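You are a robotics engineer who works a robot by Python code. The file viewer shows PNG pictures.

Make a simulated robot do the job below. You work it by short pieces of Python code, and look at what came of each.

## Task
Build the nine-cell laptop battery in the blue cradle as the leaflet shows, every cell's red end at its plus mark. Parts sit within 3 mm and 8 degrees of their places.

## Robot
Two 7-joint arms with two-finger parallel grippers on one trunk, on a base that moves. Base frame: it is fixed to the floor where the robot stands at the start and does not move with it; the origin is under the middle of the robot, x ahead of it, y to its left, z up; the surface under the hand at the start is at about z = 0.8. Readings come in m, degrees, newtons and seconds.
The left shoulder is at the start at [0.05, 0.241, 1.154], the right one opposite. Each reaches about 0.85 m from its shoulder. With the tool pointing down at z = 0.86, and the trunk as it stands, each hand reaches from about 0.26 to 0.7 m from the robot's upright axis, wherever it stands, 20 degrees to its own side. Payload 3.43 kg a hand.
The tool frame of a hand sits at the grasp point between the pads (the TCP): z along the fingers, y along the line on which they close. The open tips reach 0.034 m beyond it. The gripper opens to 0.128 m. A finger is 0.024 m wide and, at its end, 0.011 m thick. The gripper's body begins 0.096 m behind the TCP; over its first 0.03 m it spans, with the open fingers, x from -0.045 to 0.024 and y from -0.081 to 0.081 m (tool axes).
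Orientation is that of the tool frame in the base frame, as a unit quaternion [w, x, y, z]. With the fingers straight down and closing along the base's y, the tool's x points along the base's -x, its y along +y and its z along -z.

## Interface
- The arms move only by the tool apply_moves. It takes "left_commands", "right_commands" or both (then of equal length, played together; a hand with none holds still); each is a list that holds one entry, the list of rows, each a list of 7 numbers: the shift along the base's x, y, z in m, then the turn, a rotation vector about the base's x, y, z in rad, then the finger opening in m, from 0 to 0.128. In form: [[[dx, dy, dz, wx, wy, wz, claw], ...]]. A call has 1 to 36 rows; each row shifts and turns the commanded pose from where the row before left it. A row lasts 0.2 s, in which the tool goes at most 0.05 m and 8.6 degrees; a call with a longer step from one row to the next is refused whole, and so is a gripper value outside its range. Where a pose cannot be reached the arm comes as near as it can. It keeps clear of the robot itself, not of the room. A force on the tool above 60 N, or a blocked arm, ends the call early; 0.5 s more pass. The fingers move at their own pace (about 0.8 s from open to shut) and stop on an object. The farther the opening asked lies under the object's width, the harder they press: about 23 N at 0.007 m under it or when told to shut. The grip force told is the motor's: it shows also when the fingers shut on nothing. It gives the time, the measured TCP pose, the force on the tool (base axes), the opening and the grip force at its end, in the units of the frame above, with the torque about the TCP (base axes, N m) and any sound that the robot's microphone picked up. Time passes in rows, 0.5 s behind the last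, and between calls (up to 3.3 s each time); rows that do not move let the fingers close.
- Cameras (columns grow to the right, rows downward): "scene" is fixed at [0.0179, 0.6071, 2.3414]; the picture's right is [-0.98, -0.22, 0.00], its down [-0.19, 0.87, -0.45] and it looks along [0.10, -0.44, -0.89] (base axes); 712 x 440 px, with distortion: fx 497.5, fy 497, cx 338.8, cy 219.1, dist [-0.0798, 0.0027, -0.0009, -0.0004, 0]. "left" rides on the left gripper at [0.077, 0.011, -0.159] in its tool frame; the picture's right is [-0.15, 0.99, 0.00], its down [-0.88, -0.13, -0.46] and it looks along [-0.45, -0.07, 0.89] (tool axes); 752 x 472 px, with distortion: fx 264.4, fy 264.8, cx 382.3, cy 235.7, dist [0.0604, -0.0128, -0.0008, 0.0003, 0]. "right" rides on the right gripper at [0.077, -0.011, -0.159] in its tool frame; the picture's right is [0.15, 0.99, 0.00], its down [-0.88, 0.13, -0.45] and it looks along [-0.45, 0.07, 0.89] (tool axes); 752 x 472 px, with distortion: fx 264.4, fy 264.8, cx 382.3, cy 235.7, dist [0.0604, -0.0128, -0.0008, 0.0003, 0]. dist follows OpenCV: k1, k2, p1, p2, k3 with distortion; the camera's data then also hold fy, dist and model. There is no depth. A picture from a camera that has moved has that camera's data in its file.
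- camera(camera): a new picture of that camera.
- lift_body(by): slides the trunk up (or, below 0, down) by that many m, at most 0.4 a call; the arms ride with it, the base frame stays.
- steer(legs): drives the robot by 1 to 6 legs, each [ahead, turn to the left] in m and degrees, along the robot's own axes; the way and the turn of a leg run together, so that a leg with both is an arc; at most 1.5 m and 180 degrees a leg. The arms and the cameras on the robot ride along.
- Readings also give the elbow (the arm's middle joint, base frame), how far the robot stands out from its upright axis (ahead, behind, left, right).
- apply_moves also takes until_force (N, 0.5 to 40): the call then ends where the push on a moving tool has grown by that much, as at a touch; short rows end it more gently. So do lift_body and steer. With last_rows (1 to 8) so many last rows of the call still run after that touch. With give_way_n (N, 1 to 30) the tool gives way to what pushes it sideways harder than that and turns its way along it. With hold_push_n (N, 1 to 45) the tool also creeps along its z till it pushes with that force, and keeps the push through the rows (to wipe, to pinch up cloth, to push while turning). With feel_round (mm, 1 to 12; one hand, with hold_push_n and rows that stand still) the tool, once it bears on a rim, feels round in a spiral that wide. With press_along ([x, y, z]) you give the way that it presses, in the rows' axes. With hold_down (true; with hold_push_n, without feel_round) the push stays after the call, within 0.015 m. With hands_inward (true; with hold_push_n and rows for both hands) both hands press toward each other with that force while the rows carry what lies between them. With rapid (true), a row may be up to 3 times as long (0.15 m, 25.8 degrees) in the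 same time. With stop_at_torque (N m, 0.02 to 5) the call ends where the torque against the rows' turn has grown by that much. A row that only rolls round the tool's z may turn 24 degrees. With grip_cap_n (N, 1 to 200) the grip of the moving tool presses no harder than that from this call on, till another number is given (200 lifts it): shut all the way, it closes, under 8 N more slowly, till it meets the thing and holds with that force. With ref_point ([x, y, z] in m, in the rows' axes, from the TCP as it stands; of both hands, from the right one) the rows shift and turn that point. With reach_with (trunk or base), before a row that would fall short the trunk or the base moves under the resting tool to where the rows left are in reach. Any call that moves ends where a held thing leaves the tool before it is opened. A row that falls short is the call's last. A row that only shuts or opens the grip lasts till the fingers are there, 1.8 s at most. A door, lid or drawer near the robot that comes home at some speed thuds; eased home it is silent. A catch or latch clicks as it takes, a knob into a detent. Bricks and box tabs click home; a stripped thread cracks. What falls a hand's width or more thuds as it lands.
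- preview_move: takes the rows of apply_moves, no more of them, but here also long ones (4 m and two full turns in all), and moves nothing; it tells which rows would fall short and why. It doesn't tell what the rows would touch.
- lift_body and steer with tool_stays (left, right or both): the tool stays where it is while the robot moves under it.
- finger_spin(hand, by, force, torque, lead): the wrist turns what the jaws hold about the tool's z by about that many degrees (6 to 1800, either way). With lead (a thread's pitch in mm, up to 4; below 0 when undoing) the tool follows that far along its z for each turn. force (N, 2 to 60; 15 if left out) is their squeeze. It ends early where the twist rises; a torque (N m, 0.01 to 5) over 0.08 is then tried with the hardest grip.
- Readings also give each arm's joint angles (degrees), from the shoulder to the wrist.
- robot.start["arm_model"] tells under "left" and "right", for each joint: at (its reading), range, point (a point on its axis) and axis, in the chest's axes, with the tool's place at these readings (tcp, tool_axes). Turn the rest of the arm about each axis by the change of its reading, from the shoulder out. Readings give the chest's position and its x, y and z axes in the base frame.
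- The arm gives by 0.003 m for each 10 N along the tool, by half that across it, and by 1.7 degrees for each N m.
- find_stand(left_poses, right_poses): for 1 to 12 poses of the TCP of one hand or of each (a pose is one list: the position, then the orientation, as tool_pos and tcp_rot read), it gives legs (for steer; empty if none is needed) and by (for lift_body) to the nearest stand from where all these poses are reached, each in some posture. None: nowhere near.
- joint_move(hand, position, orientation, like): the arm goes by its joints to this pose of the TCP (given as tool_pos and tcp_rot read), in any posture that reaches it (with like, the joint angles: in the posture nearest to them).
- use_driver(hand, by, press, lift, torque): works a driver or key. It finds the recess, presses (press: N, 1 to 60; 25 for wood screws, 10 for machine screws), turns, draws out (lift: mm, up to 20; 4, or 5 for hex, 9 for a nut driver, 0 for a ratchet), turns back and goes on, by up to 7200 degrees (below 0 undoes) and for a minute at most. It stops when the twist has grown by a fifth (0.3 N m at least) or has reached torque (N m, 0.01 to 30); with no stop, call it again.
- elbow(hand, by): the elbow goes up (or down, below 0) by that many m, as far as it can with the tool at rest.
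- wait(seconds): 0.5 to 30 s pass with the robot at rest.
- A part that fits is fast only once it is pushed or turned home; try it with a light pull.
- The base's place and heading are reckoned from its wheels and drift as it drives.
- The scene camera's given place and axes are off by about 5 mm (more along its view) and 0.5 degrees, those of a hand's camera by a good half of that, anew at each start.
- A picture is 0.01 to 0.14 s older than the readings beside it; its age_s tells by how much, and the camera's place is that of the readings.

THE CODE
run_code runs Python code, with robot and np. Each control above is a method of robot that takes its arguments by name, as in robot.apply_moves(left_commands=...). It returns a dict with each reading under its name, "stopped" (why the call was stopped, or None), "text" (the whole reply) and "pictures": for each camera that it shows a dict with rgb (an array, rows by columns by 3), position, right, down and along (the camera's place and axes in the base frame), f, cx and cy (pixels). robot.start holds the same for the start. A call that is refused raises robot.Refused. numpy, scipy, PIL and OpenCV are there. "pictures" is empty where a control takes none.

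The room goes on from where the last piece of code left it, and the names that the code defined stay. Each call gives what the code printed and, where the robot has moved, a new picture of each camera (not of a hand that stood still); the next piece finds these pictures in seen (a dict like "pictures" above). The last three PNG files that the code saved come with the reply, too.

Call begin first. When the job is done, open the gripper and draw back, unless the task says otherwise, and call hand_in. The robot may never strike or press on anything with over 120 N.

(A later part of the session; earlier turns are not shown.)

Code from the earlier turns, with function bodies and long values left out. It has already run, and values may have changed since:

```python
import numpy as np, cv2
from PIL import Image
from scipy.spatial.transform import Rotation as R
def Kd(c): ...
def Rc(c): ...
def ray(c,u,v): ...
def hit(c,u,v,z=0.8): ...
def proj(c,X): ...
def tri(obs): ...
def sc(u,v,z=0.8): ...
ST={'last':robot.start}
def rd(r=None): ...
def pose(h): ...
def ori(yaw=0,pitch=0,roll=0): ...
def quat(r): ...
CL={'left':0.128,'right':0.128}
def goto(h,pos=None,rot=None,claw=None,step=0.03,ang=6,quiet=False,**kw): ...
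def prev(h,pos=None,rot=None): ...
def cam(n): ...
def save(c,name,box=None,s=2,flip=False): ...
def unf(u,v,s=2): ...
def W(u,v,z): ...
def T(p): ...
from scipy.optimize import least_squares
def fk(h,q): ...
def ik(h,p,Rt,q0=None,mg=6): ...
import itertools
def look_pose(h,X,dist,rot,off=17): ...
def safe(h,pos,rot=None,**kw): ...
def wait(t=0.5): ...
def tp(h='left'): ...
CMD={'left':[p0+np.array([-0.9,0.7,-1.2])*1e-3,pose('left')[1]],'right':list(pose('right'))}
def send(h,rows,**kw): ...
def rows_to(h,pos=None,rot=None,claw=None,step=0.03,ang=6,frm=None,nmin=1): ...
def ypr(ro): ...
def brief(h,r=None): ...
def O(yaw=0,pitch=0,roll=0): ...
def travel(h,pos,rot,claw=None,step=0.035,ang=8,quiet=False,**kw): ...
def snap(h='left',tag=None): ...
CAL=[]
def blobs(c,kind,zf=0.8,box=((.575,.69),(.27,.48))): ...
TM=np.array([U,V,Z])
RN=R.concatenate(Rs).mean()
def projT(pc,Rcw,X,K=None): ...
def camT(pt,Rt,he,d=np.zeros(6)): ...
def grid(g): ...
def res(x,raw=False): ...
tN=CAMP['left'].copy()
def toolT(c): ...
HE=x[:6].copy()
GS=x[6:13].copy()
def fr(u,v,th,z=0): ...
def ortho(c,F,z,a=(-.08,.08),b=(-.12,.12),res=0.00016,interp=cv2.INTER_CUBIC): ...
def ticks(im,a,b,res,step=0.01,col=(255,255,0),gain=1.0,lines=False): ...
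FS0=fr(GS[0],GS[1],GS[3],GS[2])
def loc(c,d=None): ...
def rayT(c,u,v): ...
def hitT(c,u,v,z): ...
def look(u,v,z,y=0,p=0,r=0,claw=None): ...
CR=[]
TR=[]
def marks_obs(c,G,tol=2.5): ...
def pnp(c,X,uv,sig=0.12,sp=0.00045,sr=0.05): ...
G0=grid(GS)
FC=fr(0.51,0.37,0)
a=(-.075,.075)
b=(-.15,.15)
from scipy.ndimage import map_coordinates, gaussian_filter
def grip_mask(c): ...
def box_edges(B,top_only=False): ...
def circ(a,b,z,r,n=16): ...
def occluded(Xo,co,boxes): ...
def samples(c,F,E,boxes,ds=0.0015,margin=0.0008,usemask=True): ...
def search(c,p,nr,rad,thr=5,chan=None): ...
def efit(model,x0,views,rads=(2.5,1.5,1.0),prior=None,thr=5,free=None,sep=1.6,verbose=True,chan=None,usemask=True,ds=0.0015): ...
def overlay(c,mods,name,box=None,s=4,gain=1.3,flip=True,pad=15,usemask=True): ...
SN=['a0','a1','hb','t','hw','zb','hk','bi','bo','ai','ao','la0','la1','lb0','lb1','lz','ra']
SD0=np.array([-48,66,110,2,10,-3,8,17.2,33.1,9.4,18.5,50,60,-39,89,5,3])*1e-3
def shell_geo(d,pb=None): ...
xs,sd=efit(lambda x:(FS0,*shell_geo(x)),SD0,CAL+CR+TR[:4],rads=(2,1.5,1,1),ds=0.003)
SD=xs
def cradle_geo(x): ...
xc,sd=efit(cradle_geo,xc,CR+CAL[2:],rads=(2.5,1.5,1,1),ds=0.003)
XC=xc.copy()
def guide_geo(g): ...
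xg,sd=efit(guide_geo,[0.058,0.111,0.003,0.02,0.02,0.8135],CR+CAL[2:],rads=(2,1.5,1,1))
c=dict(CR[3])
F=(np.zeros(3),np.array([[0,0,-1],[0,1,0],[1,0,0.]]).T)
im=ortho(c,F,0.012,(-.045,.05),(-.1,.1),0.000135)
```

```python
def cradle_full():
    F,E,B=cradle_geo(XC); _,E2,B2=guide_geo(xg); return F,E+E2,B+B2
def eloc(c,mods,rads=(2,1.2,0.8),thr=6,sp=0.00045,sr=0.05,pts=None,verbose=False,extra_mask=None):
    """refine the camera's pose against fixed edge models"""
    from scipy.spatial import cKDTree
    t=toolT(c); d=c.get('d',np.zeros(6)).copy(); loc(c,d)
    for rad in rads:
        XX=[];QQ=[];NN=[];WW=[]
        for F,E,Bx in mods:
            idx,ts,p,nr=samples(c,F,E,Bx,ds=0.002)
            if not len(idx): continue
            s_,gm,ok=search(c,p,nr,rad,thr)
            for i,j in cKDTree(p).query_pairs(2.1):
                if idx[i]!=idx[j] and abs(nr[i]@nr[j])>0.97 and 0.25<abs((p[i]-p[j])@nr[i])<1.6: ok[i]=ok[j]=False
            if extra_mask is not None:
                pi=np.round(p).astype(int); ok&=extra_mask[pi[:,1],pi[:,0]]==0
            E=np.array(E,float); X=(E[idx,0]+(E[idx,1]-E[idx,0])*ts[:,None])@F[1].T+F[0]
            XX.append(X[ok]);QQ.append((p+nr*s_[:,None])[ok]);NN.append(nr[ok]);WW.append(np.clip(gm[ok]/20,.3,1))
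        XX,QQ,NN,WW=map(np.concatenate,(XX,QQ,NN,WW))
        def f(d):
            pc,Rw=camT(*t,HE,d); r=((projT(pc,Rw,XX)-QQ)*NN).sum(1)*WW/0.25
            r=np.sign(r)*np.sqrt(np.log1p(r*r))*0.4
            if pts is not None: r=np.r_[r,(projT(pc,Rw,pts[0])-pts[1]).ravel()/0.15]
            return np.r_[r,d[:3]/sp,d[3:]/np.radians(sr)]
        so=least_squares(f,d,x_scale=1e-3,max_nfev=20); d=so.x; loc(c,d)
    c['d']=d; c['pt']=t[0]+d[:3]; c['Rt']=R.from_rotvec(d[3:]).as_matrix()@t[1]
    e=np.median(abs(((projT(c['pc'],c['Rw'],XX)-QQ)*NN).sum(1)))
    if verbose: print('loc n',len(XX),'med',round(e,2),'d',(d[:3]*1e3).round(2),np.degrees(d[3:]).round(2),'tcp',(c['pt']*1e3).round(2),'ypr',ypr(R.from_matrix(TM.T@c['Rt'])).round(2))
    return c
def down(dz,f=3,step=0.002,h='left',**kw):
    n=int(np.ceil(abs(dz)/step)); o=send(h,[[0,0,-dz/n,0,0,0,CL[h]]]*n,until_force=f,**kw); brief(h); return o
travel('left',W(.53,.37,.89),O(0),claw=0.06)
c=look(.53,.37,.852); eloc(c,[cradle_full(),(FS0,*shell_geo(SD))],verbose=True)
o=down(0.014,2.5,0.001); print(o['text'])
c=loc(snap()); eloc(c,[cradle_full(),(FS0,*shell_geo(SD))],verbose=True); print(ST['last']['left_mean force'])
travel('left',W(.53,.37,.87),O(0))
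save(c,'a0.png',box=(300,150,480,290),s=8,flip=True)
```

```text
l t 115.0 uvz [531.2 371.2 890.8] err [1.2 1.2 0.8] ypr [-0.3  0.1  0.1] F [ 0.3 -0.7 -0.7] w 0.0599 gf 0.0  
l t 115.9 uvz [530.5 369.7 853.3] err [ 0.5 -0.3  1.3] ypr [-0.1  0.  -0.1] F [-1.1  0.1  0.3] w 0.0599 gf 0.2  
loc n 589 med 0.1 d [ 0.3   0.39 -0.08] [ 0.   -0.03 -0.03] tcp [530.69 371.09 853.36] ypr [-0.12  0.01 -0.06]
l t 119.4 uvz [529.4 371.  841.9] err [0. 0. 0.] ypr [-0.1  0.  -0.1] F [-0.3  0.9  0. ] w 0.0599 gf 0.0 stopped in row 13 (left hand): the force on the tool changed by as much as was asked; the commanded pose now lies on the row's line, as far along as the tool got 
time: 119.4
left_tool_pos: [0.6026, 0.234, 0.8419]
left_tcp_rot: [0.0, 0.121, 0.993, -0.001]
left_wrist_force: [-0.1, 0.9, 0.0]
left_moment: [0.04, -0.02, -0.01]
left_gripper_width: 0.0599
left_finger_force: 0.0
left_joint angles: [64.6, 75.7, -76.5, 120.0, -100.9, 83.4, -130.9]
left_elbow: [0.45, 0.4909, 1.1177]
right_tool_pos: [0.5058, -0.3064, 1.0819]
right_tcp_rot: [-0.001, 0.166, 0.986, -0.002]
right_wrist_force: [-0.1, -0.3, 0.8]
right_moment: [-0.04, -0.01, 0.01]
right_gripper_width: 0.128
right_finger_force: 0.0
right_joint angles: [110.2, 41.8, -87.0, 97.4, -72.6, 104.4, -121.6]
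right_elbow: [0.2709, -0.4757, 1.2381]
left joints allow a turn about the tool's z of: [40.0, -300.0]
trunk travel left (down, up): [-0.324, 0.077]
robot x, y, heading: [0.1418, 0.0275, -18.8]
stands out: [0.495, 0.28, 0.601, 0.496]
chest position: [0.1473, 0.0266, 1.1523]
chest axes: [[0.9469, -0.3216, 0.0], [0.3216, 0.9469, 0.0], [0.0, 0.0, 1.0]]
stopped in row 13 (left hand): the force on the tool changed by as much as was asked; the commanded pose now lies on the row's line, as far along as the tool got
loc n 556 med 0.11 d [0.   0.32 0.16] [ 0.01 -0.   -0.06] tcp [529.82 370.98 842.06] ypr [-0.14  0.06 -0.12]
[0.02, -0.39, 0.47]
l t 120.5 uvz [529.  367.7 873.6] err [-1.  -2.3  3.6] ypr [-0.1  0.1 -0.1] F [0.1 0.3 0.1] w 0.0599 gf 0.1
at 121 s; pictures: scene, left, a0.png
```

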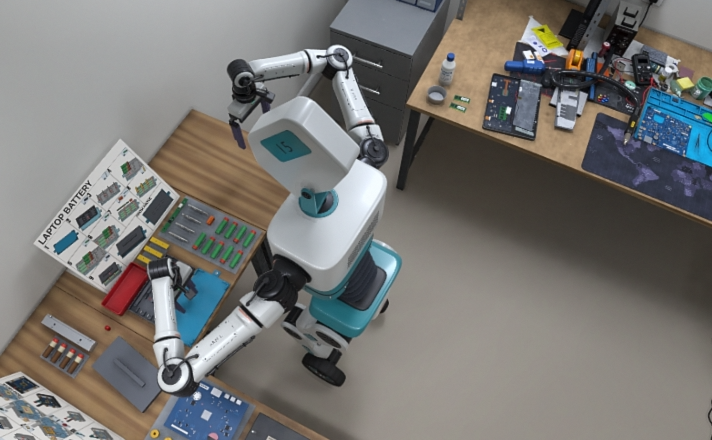

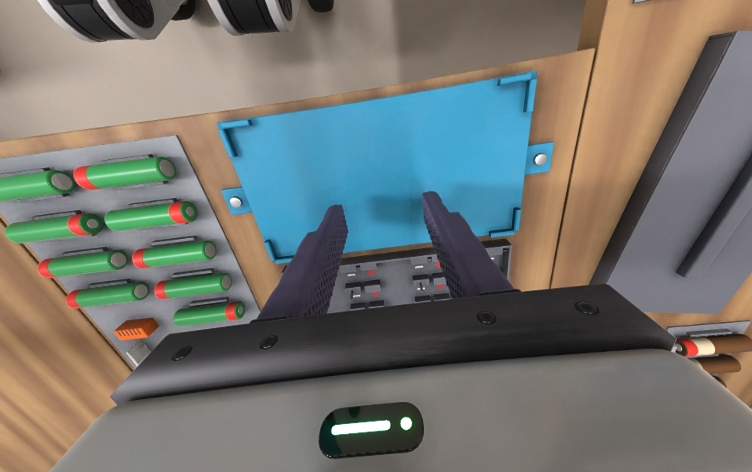

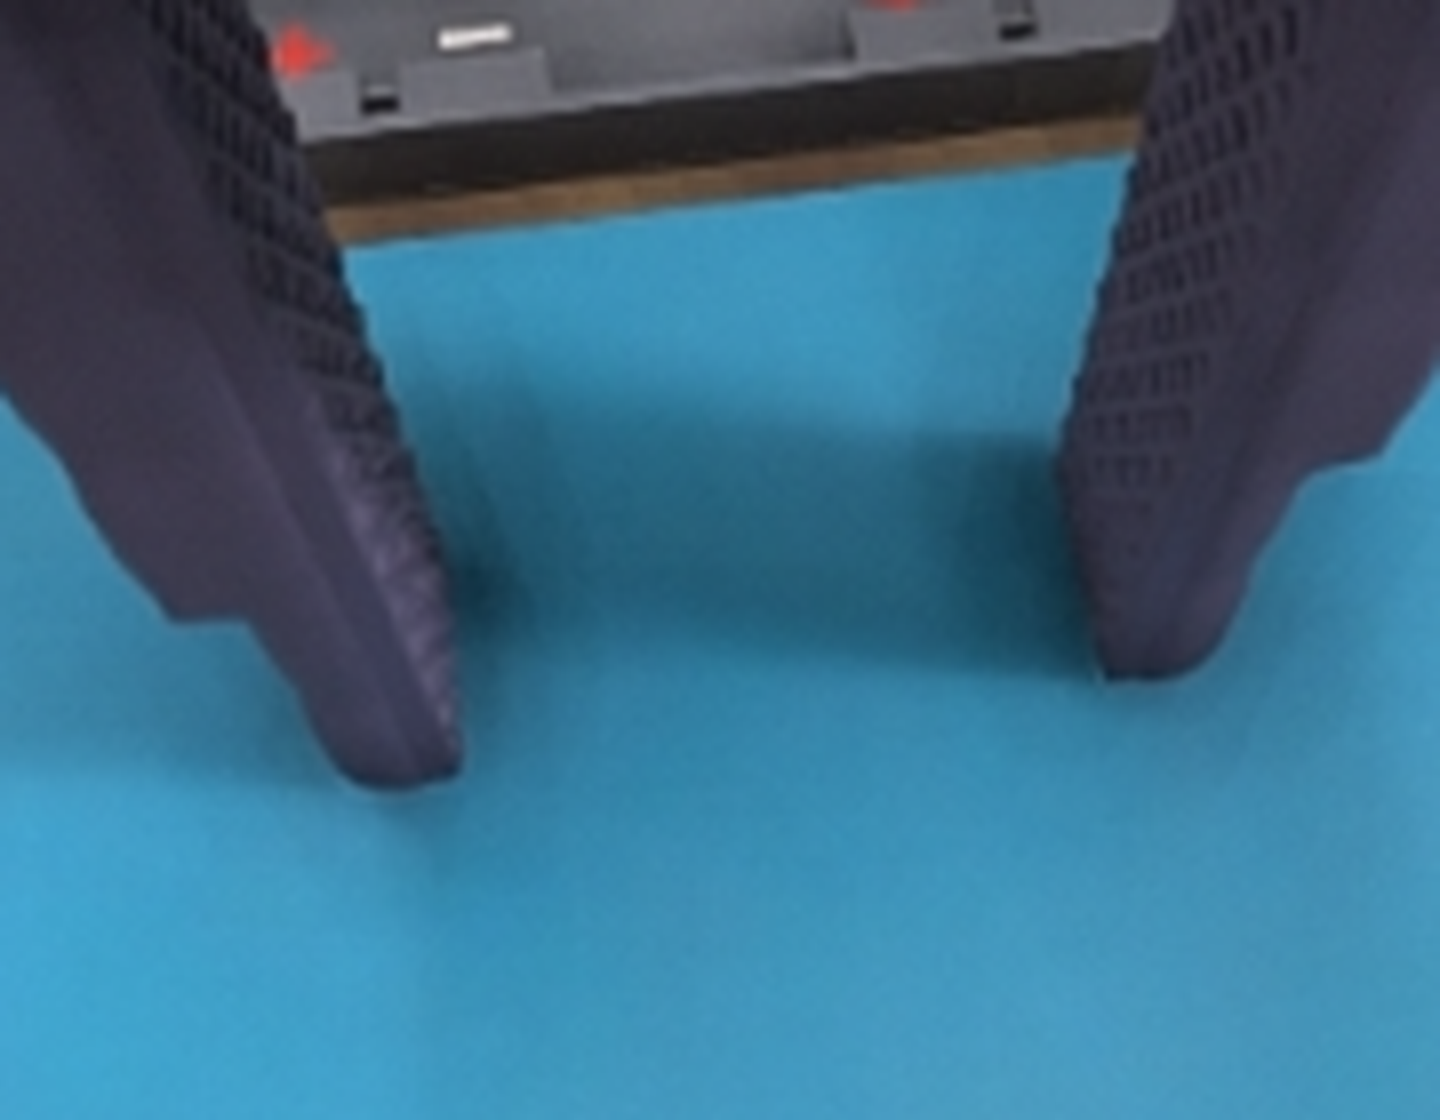

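```python
import re
TIP=0.0335
CMD['left'][0]=W(.5306,.369,.872); CMD['left'][1]=O(-0.1)*R.identity()
def send(h,rows,**kw):
    out=None
    for i in range(0,len(rows),36):
        rs=rows[i:i+36]
        out=robot.apply_moves(**{h+'_commands':[rs]},**kw)
        ST['last']=out; CL[h]=rs[-1][6]; n=len(rs)
        m=re.search(r'stopped in row (\d+)',out['stopped'] or '')
        if m: n=int(m.group(1))
        for r in rs[:n]:
            CMD[h][0]=CMD[h][0]+np.array(r[:3]); CMD[h][1]=R.from_rotvec(r[3:6])*CMD[h][1]
        if m and "row's line" in out['stopped'] and np.linalg.norm(rs[n-1][:3])>0:
            d=np.array(rs[n-1][:3]); d/=np.linalg.norm(d); CMD[h][0]=CMD[h][0]+d*((pose(h)[0]-CMD[h][0])@d); CL[h]=rs[n-1][6]
        elif out['stopped'] or 'out of reach' in out['text'] or 'hold_push_n' in kw or 'give_way_n' in kw:
            CMD[h]=list(pose(h))
            if 'out of reach' in out['text']: print('OUT OF REACH',[l for l in out['text'].split('\n') if 'reach' in l])
        if out['stopped'] or 'out of reach' in out['text']: break
    return out
def brief(h,r=None):
    r=r or ST['last']; p,ro=pose(h)
    ex=[l for l in r['text'].split('\n') if any(k in l.lower() for k in('sound','heard','click','thud','microphone'))]
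    print(h[0],'t',r['time'],'uvz',(T(p)*1e3).round(1),'err',(T(p-CMD[h][0])*1e3).round(1),'ypr',ypr(ro).round(1),'F',T(r[h+'_wrist_force']).round(1),'w',r[h+'_gripper_width'],'gf',r[h+'_finger_force'],(r['stopped'] or '').split(';')[0],ex or '')
def nudge(d=(0,0,0),w=(0,0,0),claw=None,n=1,**kw):
    """shift and turn in bench axes"""
    d=TM.T@np.array(d,float)/n; w=TM.T@np.array(w,float)/n
    return send('left',[[*map(float,d),*map(float,w),float(CL['left'] if claw is None else claw)]]*n,**kw)
def RT(yaw=0,p=0,r=0): return TM@O(yaw,p,r).as_matrix()
def servo(pt,Rt,locate,tol=0.0003,atol=0.12,it=6,ztol=0.0006,gain=1.0,verbose=True):
    pt=np.array(pt,float)
    for i in range(it+1):
        c=locate(loc(snap()))
        e=pt-c['pt']; w=R.from_matrix(Rt@c['Rt'].T).as_rotvec()
        if verbose: print(' servo',i,'e',(e*1e3).round(2),'w',np.degrees(w).round(2))
        if (abs(e[:2]).max()<tol and abs(e[2])<ztol and np.degrees(abs(w)).max()<atol) or i==it: break
        nudge(e*gain,w*gain)
    return c
def inF(F,p): return F[0]+F[1]@np.array(p,float)
SG=shell_geo(SD)
L0f=lambda c: eloc(c,[cradle_full(),(FS0,*SG)])
yS=np.degrees(GS[3])
pg=inF(FS0,[0.012,0,0.0015+TIP])
travel('left',W(.53,.37,.89),O(0),claw=0.118)
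travel('left',W(pg[0],pg[1],.875),O(yS))
c=servo(pg+[0,0,0.02],RT(yS),L0f,tol=0.00015,it=7)
```

```text
l t 121.5 uvz [530.  369.3 888.1] err [ 0.  -0.7 -1.9] ypr [-0.1 -0.1 -0. ] F [0.9 0.7 0.2] w 0.1181 gf 0.0  
l t 122.8 uvz [645.4 366.4 874.4] err [-2.5 -1.2 -0.6] ypr [-0.7 -0.5  0.1] F [-0.8  1.1  0.4] w 0.1181 gf 0.0  
 servo 0 e [  1.93   0.81 -15.27] w [-0.1  -0.24 -0.04]
 servo 1 e [-2.66  0.41  0.75] w [-0.08 -0.15 -0.04]
 servo 2 e [ 0.47 -0.09 -0.36] w [ 0.34  0.02 -0.05]
 servo 3 e [-0.31 -0.13  0.55] w [-0.27  0.31 -0.02]
 servo 4 e [1.1  0.28 0.7 ] w [-0.16 -0.17 -0.04]
 servo 5 e [ 0.31 -0.47 -0.25] w [ 0.35  0.03 -0.04]
 servo 6 e [-0.68 -0.73 -0.29] w [-0.16 -0.18  0.46]
 servo 7 e [ 0.27 -0.31  0.75] w [-0.11 -0.16 -0.03]
at 130 s; pictures: scene, left
```

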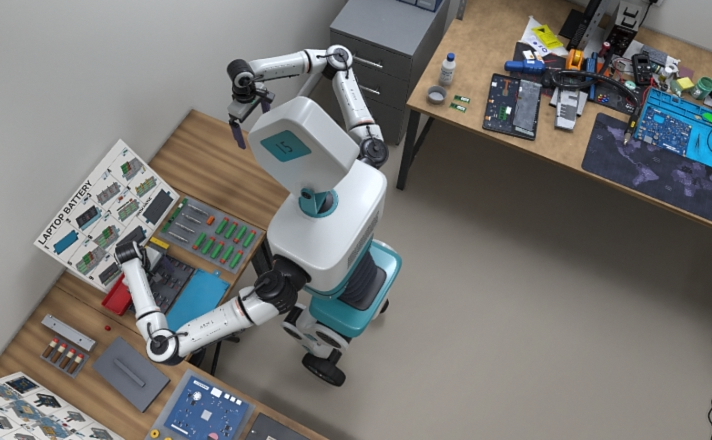

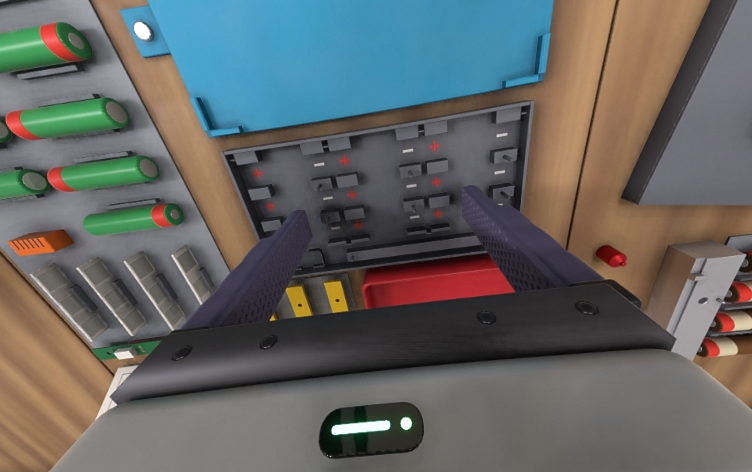

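```python
def servo(pt,Rt,locate,tol=0.0003,atol=0.4,it=6,ztol=0.0008,gain=0.8,verbose=True,ref=np.zeros(3)):
    """bring the tool point ref (tool axes) to pt"""
    pt=np.array(pt,float); log=[]
    for i in range(it+1):
        c=locate(loc(snap()))
        e=pt-(c['pt']+c['Rt']@ref); w=R.from_matrix(Rt@c['Rt'].T).as_rotvec()
        log.append(f"{(e*1e3).round(2)}{np.degrees(w).round(2)}")
        okw=np.degrees(abs(w)).max()<atol
        if (abs(e[:2]).max()<tol and abs(e[2])<ztol and okw) or i==it: break
        nudge(e*(1 if i==0 else gain),w*(np.degrees(abs(w))>=atol))
    if verbose: print(' servo',len(log),' '.join(log if verbose>1 else log[-1:]))
    c['e']=e
    return c
c=servo(pg+[0.001,0.001,0.02],RT(yS),L0f,tol=0.00005,it=7,verbose=2)
p_=c['pt'].copy()
for i in range(6):
    nudge([0,0,-0.001]); c=L0f(loc(snap())); print(((c['pt']-p_)*1e3).round(2),ypr(R.from_matrix(TM.T@c['Rt'])).round(2))
for i in range(3):
    nudge([0,0,-0.003],n=3); c=L0f(loc(snap())); print(((c['pt']-p_)*1e3).round(2),ypr(R.from_matrix(TM.T@c['Rt'])).round(2))
```

```text
servo 8 [1.26 0.61 0.72][-0.11 -0.16 -0.04] [ 0.81  0.05 -0.21][ 0.04  0.52 -0.06] [-0.54 -0.31  0.82][-0.21 -0.22 -0.06] [ 0.46  0.04 -0.27][-0.15 -0.09 -0.05] [-1.01  0.4  -0.25][-0.09 -0.17 -0.04] [0.43 0.04 0.79][-0.15 -0.14 -0.05] [0.38 0.01 0.72][-0.16 -0.14 -0.06] [ 0.37 -0.05 -0.34][-0.13 -0.14 -0.07]
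[ 1.38 -0.41 -0.03] [-0.67 -0.15  0.12]
[ 1.32 -0.55 -1.07] [-0.68 -0.15  0.2 ]
[ 1.42 -0.56 -2.61] [-0.68 -0.2   0.14]
[ 1.44 -0.56 -2.52] [-0.68 -0.18  0.14]
[ 0.01 -0.04 -4.52] [-0.69 -0.12  0.14]
[ 0.86 -0.32 -5.05] [-0.69 -0.13  0.16]
[ 0.83 -0.12 -7.86] [-0.68 -0.17  0.12]
[  0.31   0.76 -11.82] [-0.69 -0.24  0.12]
[  0.65  -0.2  -13.76] [-0.68 -0.16  0.12]
at 147 s; pictures: scene, left
```

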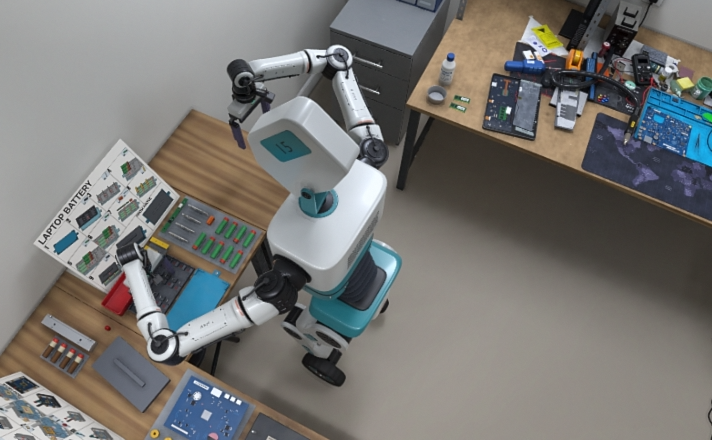

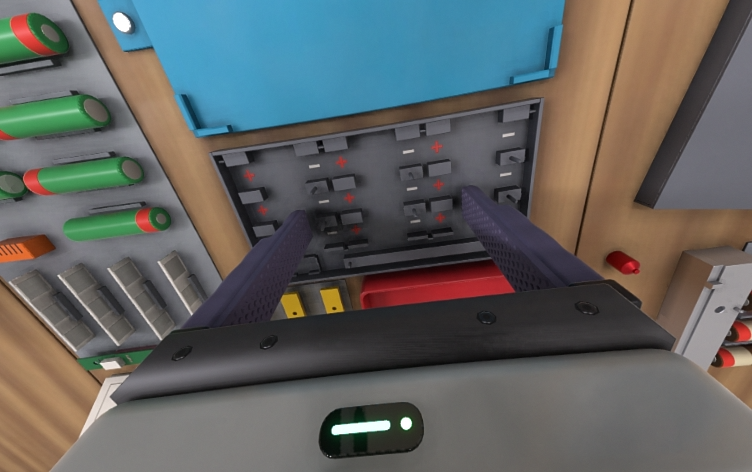

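```python
down(c['pt'][2]-pg[2]-0.0003,3,0.002)
c=servo(pg,RT(yS),L0f,tol=0.001,it=3,verbose=2)
def grip(w,cap=None,h='left'):
    kw={} if cap is None else {'grip_cap_n':cap}
    o=send(h,[[0,0,0,0,0,0,w]],**kw); o=send(h,[[0,0,0,0,0,0,w]]*2); brief(h); return o
grip(0.109); grip(0.098,cap=25)
def fit_pose(c,geo,F0,rads=(2.5,1.5,1),prior=(.003,.003,.003,.03,.03,.03),piv=(0,0,0),verbose=True,**kw):
    piv=np.array(piv,float)
    def md(x):
        Rn=R.from_rotvec(x[3:]).as_matrix()@F0[1]; return ((F0[0]+F0[1]@piv+x[:3]-Rn@piv,Rn),*geo)
    x,sd=efit(md,np.zeros(6),c if isinstance(c,list) else [c],rads=rads,prior=prior,verbose=verbose,**kw)
    F=md(x)[0]
    if verbose: print(' pose',(F[0]*1e3).round(2),np.degrees(R.from_matrix(F[1]).as_rotvec()).round(2),'sd',(sd[:3]*1e3).round(2),np.degrees(sd[3:]).round(2))
    return F
Lc=lambda c,**k: eloc(c,[cradle_full()],**k)
def inv(F): return (-F[1].T@F[0],F[1].T)
def mul(A,B): return (A[0]+A[1]@B[0],A[1]@B[1])
def tool(c): return (c['pt'],c['Rt'])
c=Lc(loc(snap()),verbose=True); F=fit_pose(c,SG,FS0); print(FS0[0])
H=mul(inv(tool(c)),F); print(H)
nudge([0,0,0.004],n=2); nudge([0,0,0.012],n=3); wait(1); print(ST['last']['left_mean force'])
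c=Lc(loc(snap()),verbose=True); F=fit_pose(c,SG,mul(tool(c),H)); H=mul(inv(tool(c)),F); print(H)
overlay(c,[(F,*SG),cradle_full()],'a0.png')
```

```text
l t 148.6 uvz [648.5 368.5 837.1] err [-1.2  0.  -4.5] ypr [-0.6 -0.3  0.2] F [ 0.1 -0.9  0.1] w 0.1181 gf 0.1  
 servo 2 [-1.35 -0.75  0.96][-0.14 -0.17 -0.06] [ 0.22 -0.1  -0.58][-0.12 -0.16 -0.05]
l t 151.4 uvz [648.4 367.9 839.6] err [-0.1  0.1 -2.9] ypr [-0.6 -0.1  0.2] F [ 0.6 -0.2  0.1] w 0.1089 gf 0.0  
l t 152.7 uvz [648.4 367.9 839.6] err [-0.1  0.1 -2.9] ypr [-0.6 -0.1  0.2] F [-0.5  0.5  0.3] w 0.1068 gf 20.8  
loc n 201 med 0.1 d [-0.28 -0.34 -0.06] [-0.01  0.   -0.01] tcp [647.65 367.56 838.99] ypr [-0.71 -0.13  0.17]
n 1404 med px 0.107
 pose [635.86 367.54 803.52] [ 0.07  0.03 -0.77] sd [0.01 0.02 0.02] [0.03 0.03 0.01]
[0.63593906 0.36780319 0.80330286]
(array([ 0.01171223, -0.00026426,  0.0354941 ]), array([[-0.99999765, -0.00112639,  0.00185021],
       [-0.00112322,  0.9999979 ,  0.00171319],
       [-0.00185213,  0.00171111, -0.99999682]]))
[-0.07, 0.01, -0.51]
loc n 214 med 0.11 d [-0.32  0.02  0.39] [ 0.    0.01 -0.07] tcp [648.28 367.28 855.74] ypr [-0.67 -0.07  0.13]
n 1403 med px 0.103
 pose [636.57 367.22 820.21] [ 0.05 -0.05 -0.74] sd [0.01 0.02 0.02] [0.03 0.03 0.01]
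(array([ 0.0116654 , -0.00027806,  0.03554535]), array([[-0.99999712, -0.00115669,  0.00210471],
       [-0.00115392,  0.99999847,  0.00131735],
       [-0.00210623,  0.00131492, -0.99999692]]))
at 156 s; pictures: scene, left, a0.png
```

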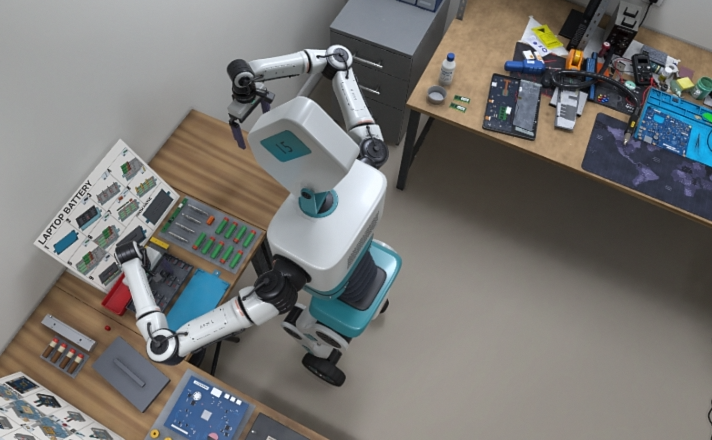

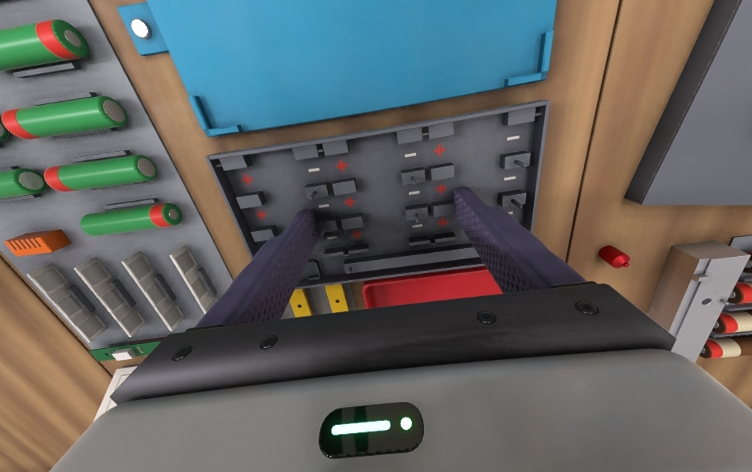

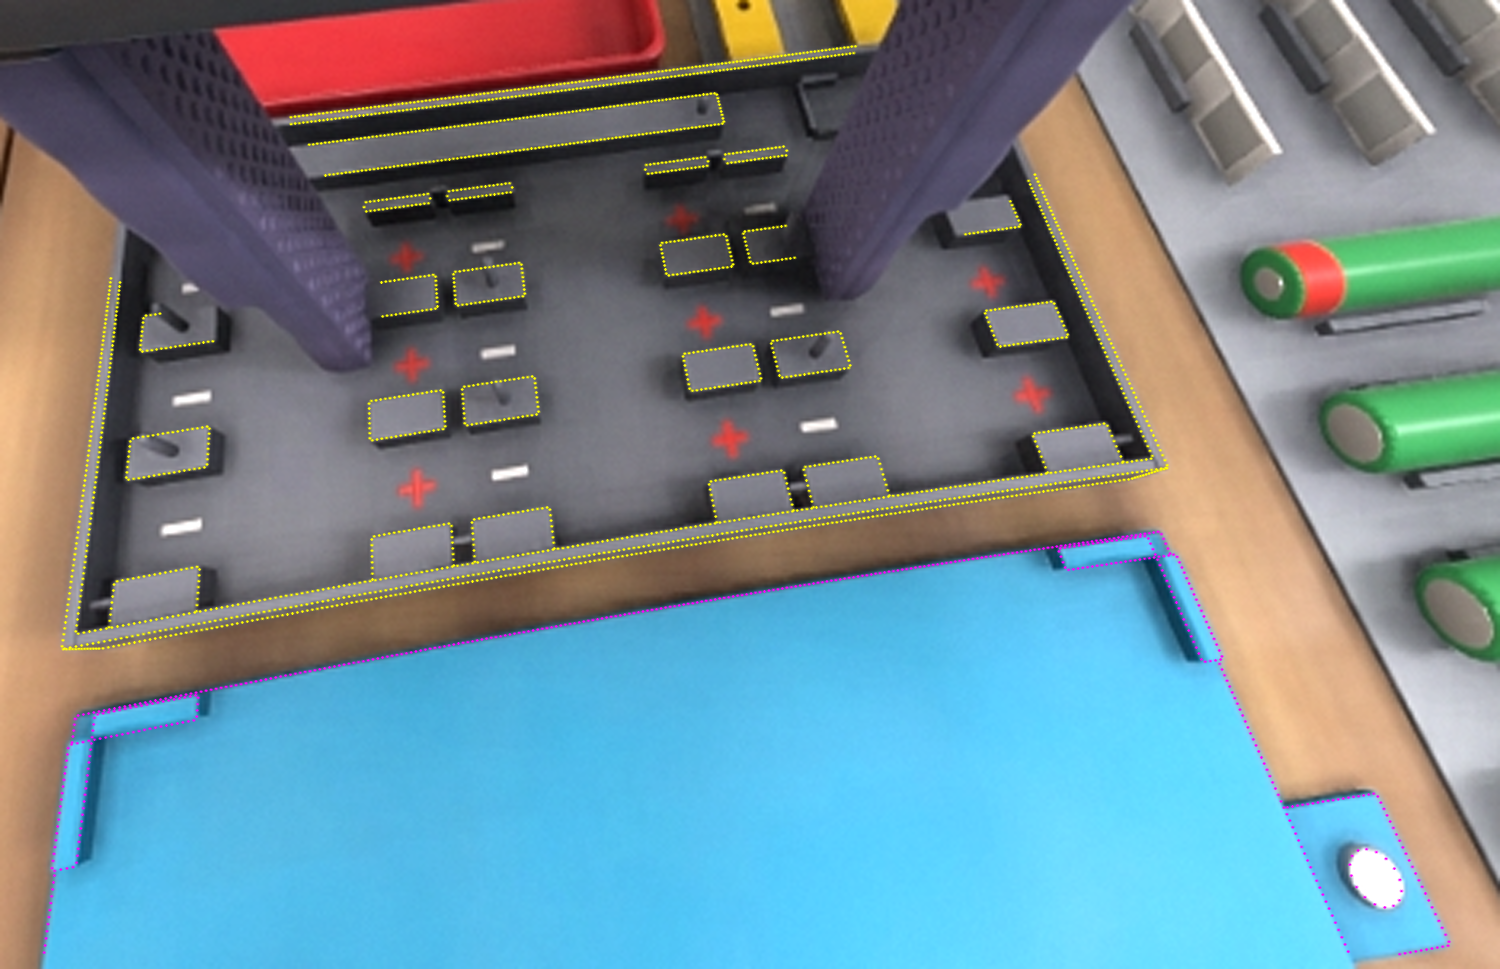

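```python
def hull_mask(c,F,boxes,dil=2):
    m=np.zeros((472,752),np.uint8)
    for B in boxes:
        X=np.array(list(itertools.product(B[0:2],B[2:4],B[4:6])))@F[1].T+F[0]
        cv2.fillConvexPoly(m,cv2.convexHull(np.round(projT(c['pc'],c['Rw'],X)).astype(np.int32)),1)
    return cv2.dilate(m,np.ones((2*dil+1,2*dil+1))) if dil else m
SBOX=(SD[0],SD[1],-SD[2],SD[2],SD[5],SD[4])
HS=H
def Lsh(c):
    m=hull_mask(c,mul(toolT(c),HS),[SBOX],1); return eloc(c,[cradle_full()],extra_mask=m)
FCR=fr(*XC[:3])
FSt=(inF(FCR,[-(SD[0]+SD[1])/2,0,XC[5]-SD[5]]),FCR[1])
def tool_for(Fobj,H,dz=0): 
    t=mul(Fobj,inv(H)); return t[0]+[0,0,dz],t[1]
def go(pt,Rt,**k): return travel('left',W(*pt),R.from_matrix(TM.T@Rt),**k)
t=tool_for(FSt,HS,0.018); nudge([0,0,0.008]); go(*t,step=0.02)
c=servo(*tool_for(FSt,HS,0.012),Lsh,tol=0.0007,atol=0.25,it=4,verbose=2)
c=servo(*tool_for(FSt,HS,0.0075),Lsh,tol=0.0003,atol=0.3,it=8,verbose=2)
F=fit_pose(c,SG,mul(tool(c),HS)); print(FSt[0])
overlay(c,[(F,*SG),cradle_full()],'a0.png')
```

```text
l t 158.9 uvz [517.7 367.5 862.6] err [-0.5 -2.  -1.8] ypr [-0.6 -0.3 -0. ] F [-0.1 -0.4 -1.1] w 0.1068 gf 20.4  
 servo 4 [ 0.34  0.45 -3.61][ 0.03 -0.15 -0.01] [-0.74  0.03  1.9 ][ 0.01 -0.1  -0.01] [ 0.33 -0.86 -1.08][ 0.07 -0.16 -0.03] [ 0.34 -0.65  0.33][ 0.05 -0.15 -0.  ]
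 servo 9 [ 0.33 -0.69 -4.19][ 0.04 -0.14 -0.01] [-0.05  0.88 -0.13][ 0.05 -0.11 -0.03] [-0.9   0.65  0.06][-0.03 -0.06  0.  ] [ 0.44 -0.53 -0.53][-0.02 -0.16  0.01] [-0.89 -0.09  0.63][ 0.02 -0.06  0.01] [-0.64  0.06 -0.1 ][ 0.1  -0.08 -0.14] [ 0.34 -0.76  0.2 ][ 0.04 -0.15  0.02] [-0.15  0.44 -0.45][-0.04 -0.15  0.02] [0.68 0.57 0.88][ 0.07 -0.15 -0.02]
n 1401 med px 0.116
 pose [505.62 368.83 817.5 ] [-0.08  0.19 -0.71] sd [0.01 0.02 0.02] [0.03 0.03 0.01]
[0.50640437 0.36943311 0.81083974]
at 171 s; pictures: scene, left, a0.png
```

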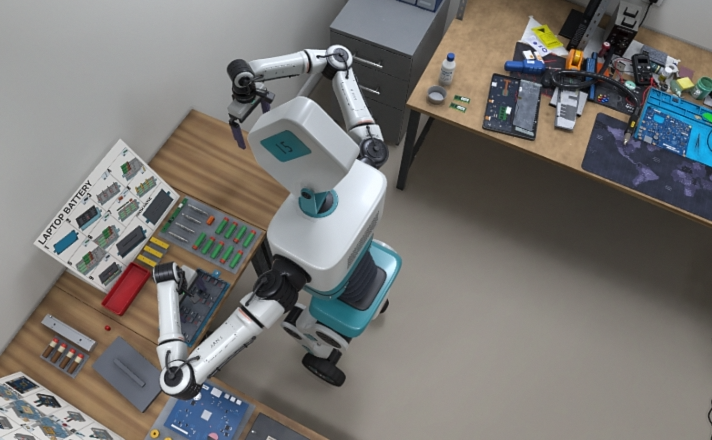

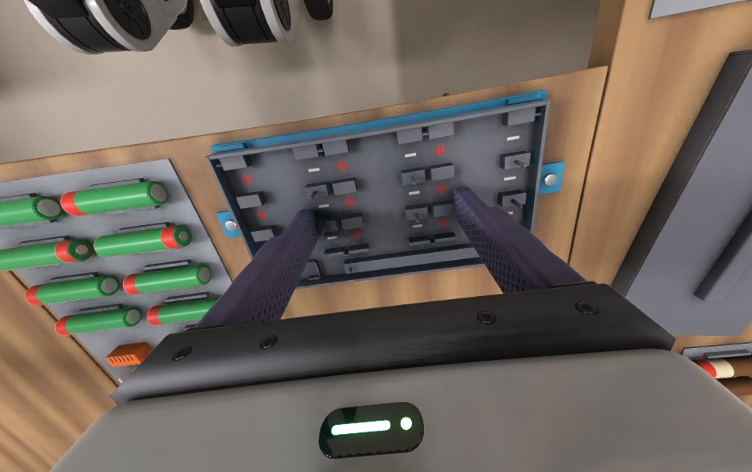

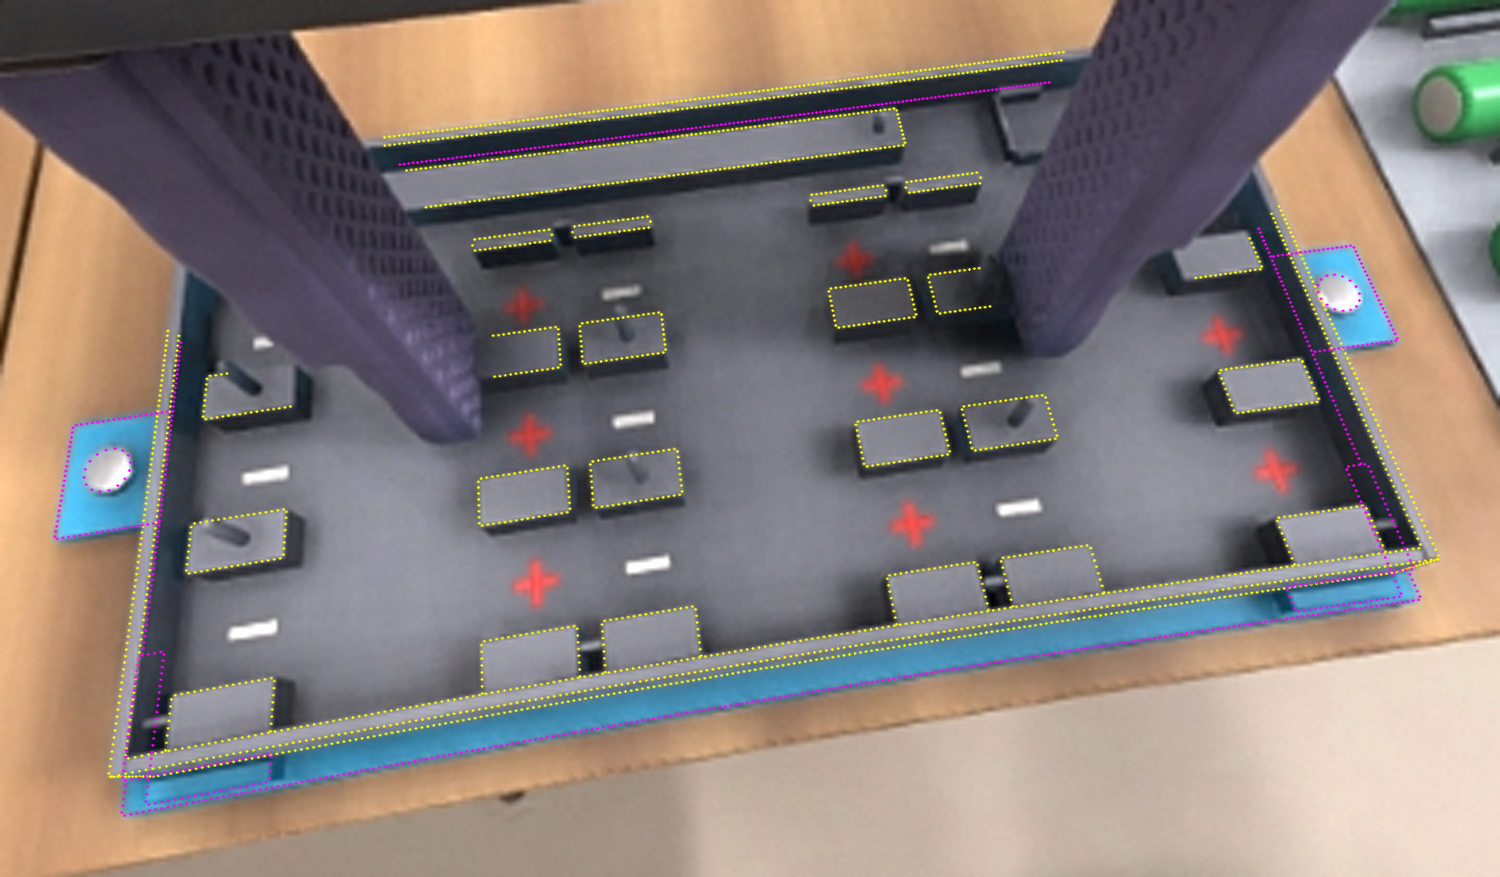

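```python
def servo(pt,Rt,locate,tol=0.0003,atol=0.4,it=6,ztol=0.0008,gain=0.45,verbose=True,ref=np.zeros(3),**kw):
    """bring the tool point ref (tool axes) to pt"""
    pt=np.array(pt,float); log=[]; tol=np.ones(2)*tol
    for i in range(it+1):
        c=locate(loc(snap()))
        e=pt-(c['pt']+c['Rt']@ref); w=R.from_matrix(Rt@c['Rt'].T).as_rotvec()
        log.append(f"{(e*1e3).round(2)}")
        okw=np.degrees(abs(w)).max()<atol
        c['ok']=bool((abs(e[:2])<tol).all() and abs(e[2])<ztol and okw)
        if c['ok'] or i==it: break
        d=np.sign(e)*np.maximum(abs(e)*gain,abs(e)-0.0006)
        o=nudge(d,w*(np.degrees(abs(w))>=atol)*0.8,**kw)
        if o['stopped']: log.append('TOUCH')
    if verbose: print(' servo',len(log),' '.join(log if verbose>1 else log[-1:]),np.degrees(w).round(2),c['ok'])
    c['e']=e
    return c
c=servo(*tool_for(FSt,HS,0.007),Lsh,tol=0.0003,atol=0.3,it=10,verbose=2)
if c['ok']:
    down(0.0025,2,0.0012)
    c=Lsh(loc(snap())); F=fit_pose(c,SG,mul(tool(c),HS)); print(FSt[0],ST['last']['left_mean force'])
```

```text
servo 2 [0.63 0.55 0.4 ] [0.21 0.13 0.25] [ 0.08 -0.14 -0.03] True
l t 173.5 uvz [516.5 368.9 852.3] err [-0.8 -0.5 -2.3] ypr [-0.7 -0.5  0.1] F [0.5 0.8 0.7] w 0.1068 gf 20.7  
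n 1390 med px 0.114
 pose [505.52 369.57 816.62] [ 0.12  0.3  -0.76] sd [0.01 0.02 0.02] [0.03 0.03 0.01]
[0.50640437 0.36943311 0.81083974] [0.5, 0.33, -0.3]
at 174 s; pictures: scene
```

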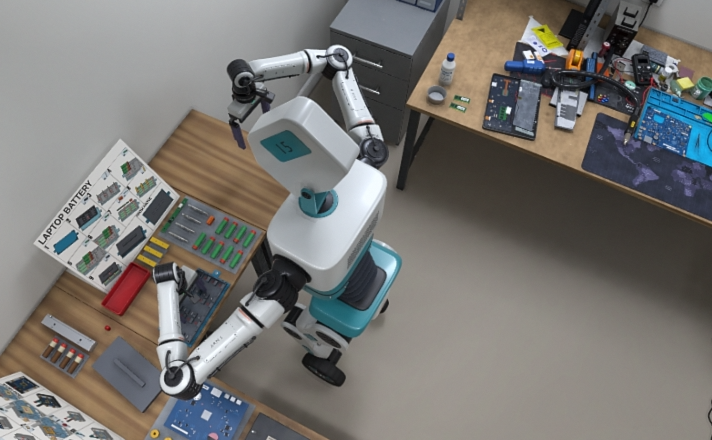

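```python
def shstate():
    global HS
    c=Lsh(loc(snap())); F=fit_pose(c,SG,mul(tool(c),HS),verbose=False); HS=mul(inv(tool(c)),F)
    print('shell-target',((F[0]-FSt[0])*1e3).round(2),np.degrees(R.from_matrix(F[1]@FSt[1].T).as_rotvec()).round(2),'F',T(ST['last']['left_mean force']).round(1)); return c,F
nudge([0.0007,0,0]); c,F=shstate()
for i in range(4):
    e=FSt[0]-F[0]
    o=nudge([e[0]*0.5,e[1]*0.5,-0.001],until_force=2); c,F=shstate()
    if o['stopped']: print(o['stopped']); break
```

```text
shell-target [-0.51  0.45  5.02] [-0.06  0.3  -0.04] F [ 0.2 -0.1 -0.9]
shell-target [-0.52 -0.57  4.23] [ 0.02  0.21 -0.04] F [ 0.6  0.5 -1. ]
shell-target [-0.52 -0.39  2.64] [-0.11  0.29 -0.07] F [ 0.1 -0.1 -0.9]
shell-target [0.01 0.36 2.58] [-0.03  0.34  0.02] F [-0.2 -0.9 -0.6]
shell-target [-0.07  0.32  1.31] [ 0.02  0.28 -0.02] F [ 0.4 -0.6 -0.6]
at 180 s; pictures: scene, left
```

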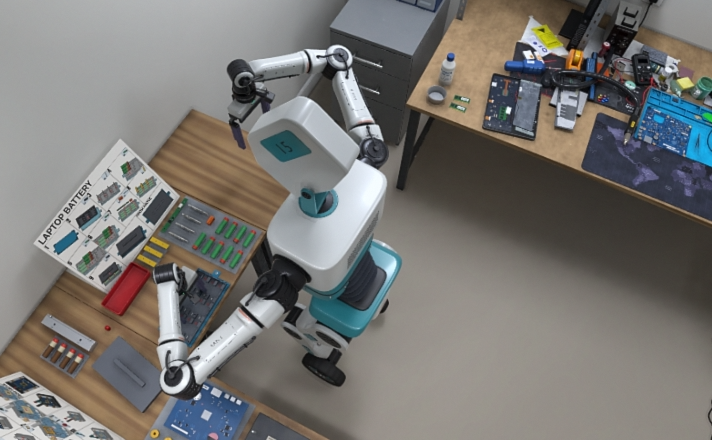

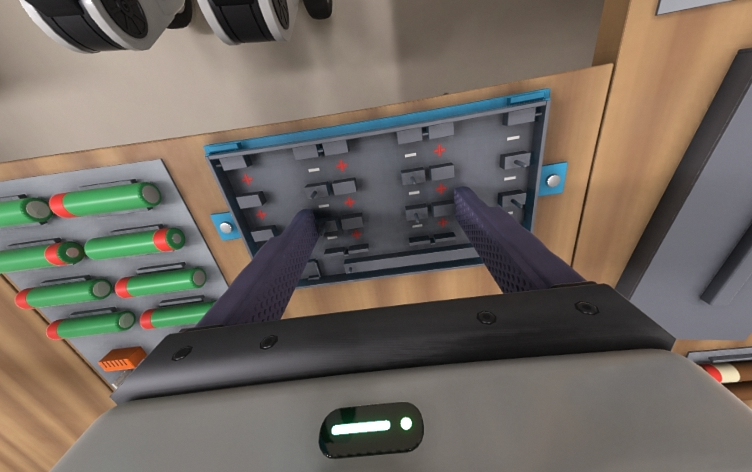

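```python
down(0.005,6,0.001); c,F=shstate()
grip(0.118)
nudge([0,0,0.03],n=4)
c=Lsh(loc(snap())); FS=fit_pose(c,SG,FSt); print(FSt[0])
```

```text
l t 180.8 uvz [517.4 367.9 846.7] err [-1.4 -1.5  0. ] ypr [-0.7 -0.3  0.3] F [-1.3 -3.3  0.2] w 0.1068 gf 20.3 stopped in row 4 (left hand): the force on the tool changed by as much as was asked ['heard: snap']
shell-target [-0.07 -0.13  0.66] [ 0.11 -0.03  0.05] F [-1.4 -3.1 -0. ]
l t 182.6 uvz [517.7 369.9 846.9] err [-1.   0.4  0.2] ypr [-0.7 -0.3  0.3] F [0.1 0.  0.3] w 0.118 gf 0.1  
n 1137 med px 0.106
 pose [504.75 368.84 812.31] [ 0.14  0.01 -0.88] sd [0.02 0.02 0.03] [0.04 0.04 0.01]
[0.50640437 0.36943311 0.81083974]
at 184 s; pictures: scene, left
```

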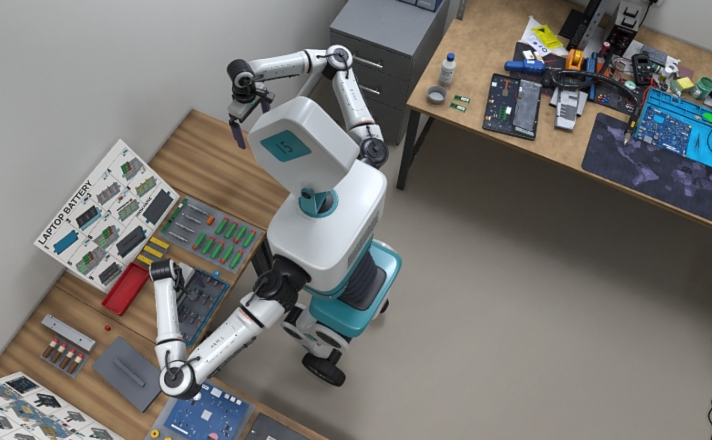

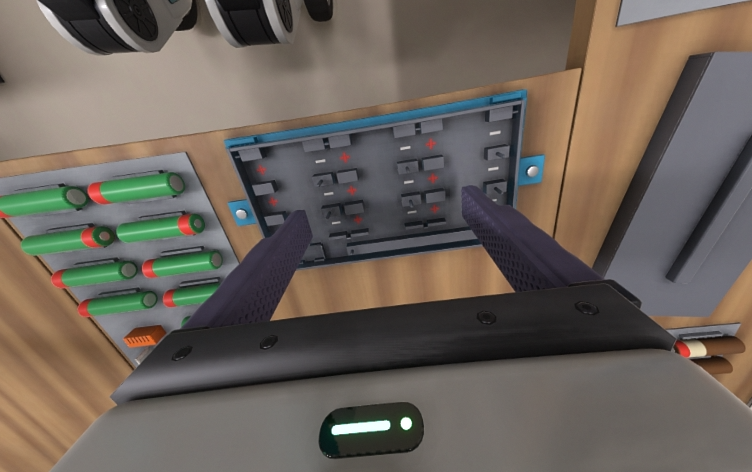

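```python
SV=[c]
for a_ in [(.56,.37,.875,0,0,0),(.58,.41,.885,0,-10,0),(.53,.42,.875,90,0,0),(.53,.35,.875,90,0,0),(.53,.33,.89,45,0,0),(.59,.32,.875,0,0,0)]:
    SV.append(look(*a_,claw=0.128))
FS=FSt
for it in range(3):
    for c in SV:
        m=hull_mask(c,FS,[SBOX],1); eloc(c,[cradle_full()],extra_mask=m,rads=(2,1.2,.8) if it==0 else (1,))
    if it==0:
        for c in SV: print(((fit_pose(c,SG,FSt,verbose=False)[0]-FSt[0])*1e3).round(2))
    FS=fit_pose(SV,SG,FS,ds=0.003)
for c in SV: eloc(c,[(FS,*SG)],verbose=True)
a=(.03,.075);b=(-.115,-.02)
for k,z in enumerate((0.004,0.014)):
    im=np.median([ortho(c,FS,z,a,b,0.00007) for c in SV[1:]],0).astype(np.uint8)
    Image.fromarray(ticks(im,a,b,0.00007,gain=2,step=0.005)).save(f'a{k}.png')
overlay(SV[1],[(FS,*SG)],'a2.png')
```

```text
l t 185.1 uvz [556.9 367.9 876.3] err [-3.1 -2.1  1.3] ypr [-0.2 -0.5  0.1] F [-0.  -0.2 -0.3] w 0.1277 gf 0.0  
l t 186.5 uvz [576.3 407.5 885.4] err [-3.7 -2.5  0.4] ypr [ -0.3 -10.3  -0.2] F [-0.1  1.3 -0.2] w 0.1277 gf 0.0  
l t 189.9 uvz [530.4 421.5 877.1] err [0.4 1.5 2.1] ypr [90.  -0.3  0.1] F [-0.3 -0.8 -0.7] w 0.1277 gf 0.1  
l t 191.4 uvz [528.6 349.5 878.4] err [-1.4 -0.5  3.4] ypr [90.  -0.3  0.1] F [ 0.5 -1.   0.2] w 0.1277 gf 0.1  
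l t 193.5 uvz [529.9 329.6 892.1] err [-0.1 -0.4  2.1] ypr [44.8 -0.1 -0.1] F [-0.3 -0.8  0. ] w 0.1277 gf 0.2  
l t 195.7 uvz [588.9 320.5 877. ] err [-1.1  0.5  2. ] ypr [-0.1 -0.4  0.2] F [-0.2  0.5 -0.3] w 0.1277 gf 0.1  
[-0.22 -0.11  0.83]
[0.17 0.03 0.56]
[ 0.02 -0.03  0.4 ]
[-0.13  0.47  0.1 ]
[-0.11 -0.15 -0.02]
[0.22 0.01 0.83]
[-0.15 -0.03  0.48]
n 4272 med px 0.194
 pose [506.39 369.4  811.38] [ 0.08  0.03 -0.73] sd [0.01 0.01 0.02] [0.02 0.03 0.01]
n 4297 med px 0.194
 pose [506.37 369.4  811.47] [ 0.08  0.06 -0.73] sd [0.01 0.01 0.02] [0.02 0.03 0.01]
n 4298 med px 0.193
 pose [506.37 369.4  811.46] [ 0.08  0.06 -0.73] sd [0.01 0.01 0.02] [0.02 0.03 0.01]
loc n 867 med 0.11 d [ 2.04  0.7  -0.75] [-0.02 -0.01  0.09] tcp [518.81 370.54 876.15] ypr [-0.71 -0.18  0.17]
loc n 1063 med 0.1 d [1.01 0.67 0.01] [ 0.05 -0.03  0.01] tcp [557.41 368.81 875.87] ypr [-0.14 -0.24  0.13]
loc n 1136 med 0.1 d [ 0.45  0.35 -0.65] [ 0.04 -0.01  0.04] tcp [577.59 408.45 886.19] ypr [ -0.14 -10.06   0.03]
loc n 905 med 0.1 d [-0.06 -0.71 -0.23] [-0.01 -0.01  0.11] tcp [530.01 420.25 876.59] ypr [89.97 -0.12  0.06]
loc n 896 med 0.1 d [ 0.09  1.22 -0.05] [ 0.03 -0.    0.01] tcp [529.25 350.75 877.49] ypr [89.99 -0.28  0.05]
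loc n 914 med 0.1 d [ 0.8   0.52 -0.79] [ 0.01 -0.    0.01] tcp [530.65 330.7  890.71] ypr [44.96 -0.15 -0.07]
loc n 945 med 0.1 d [-0.03  0.27 -0.47] [ 0.01 -0.01 -0.04] tcp [589.07 320.9  875.66] ypr [ 0.01 -0.24  0.06]
at 196 s; pictures: scene, left, a0.png, a1.png, a2.png
```

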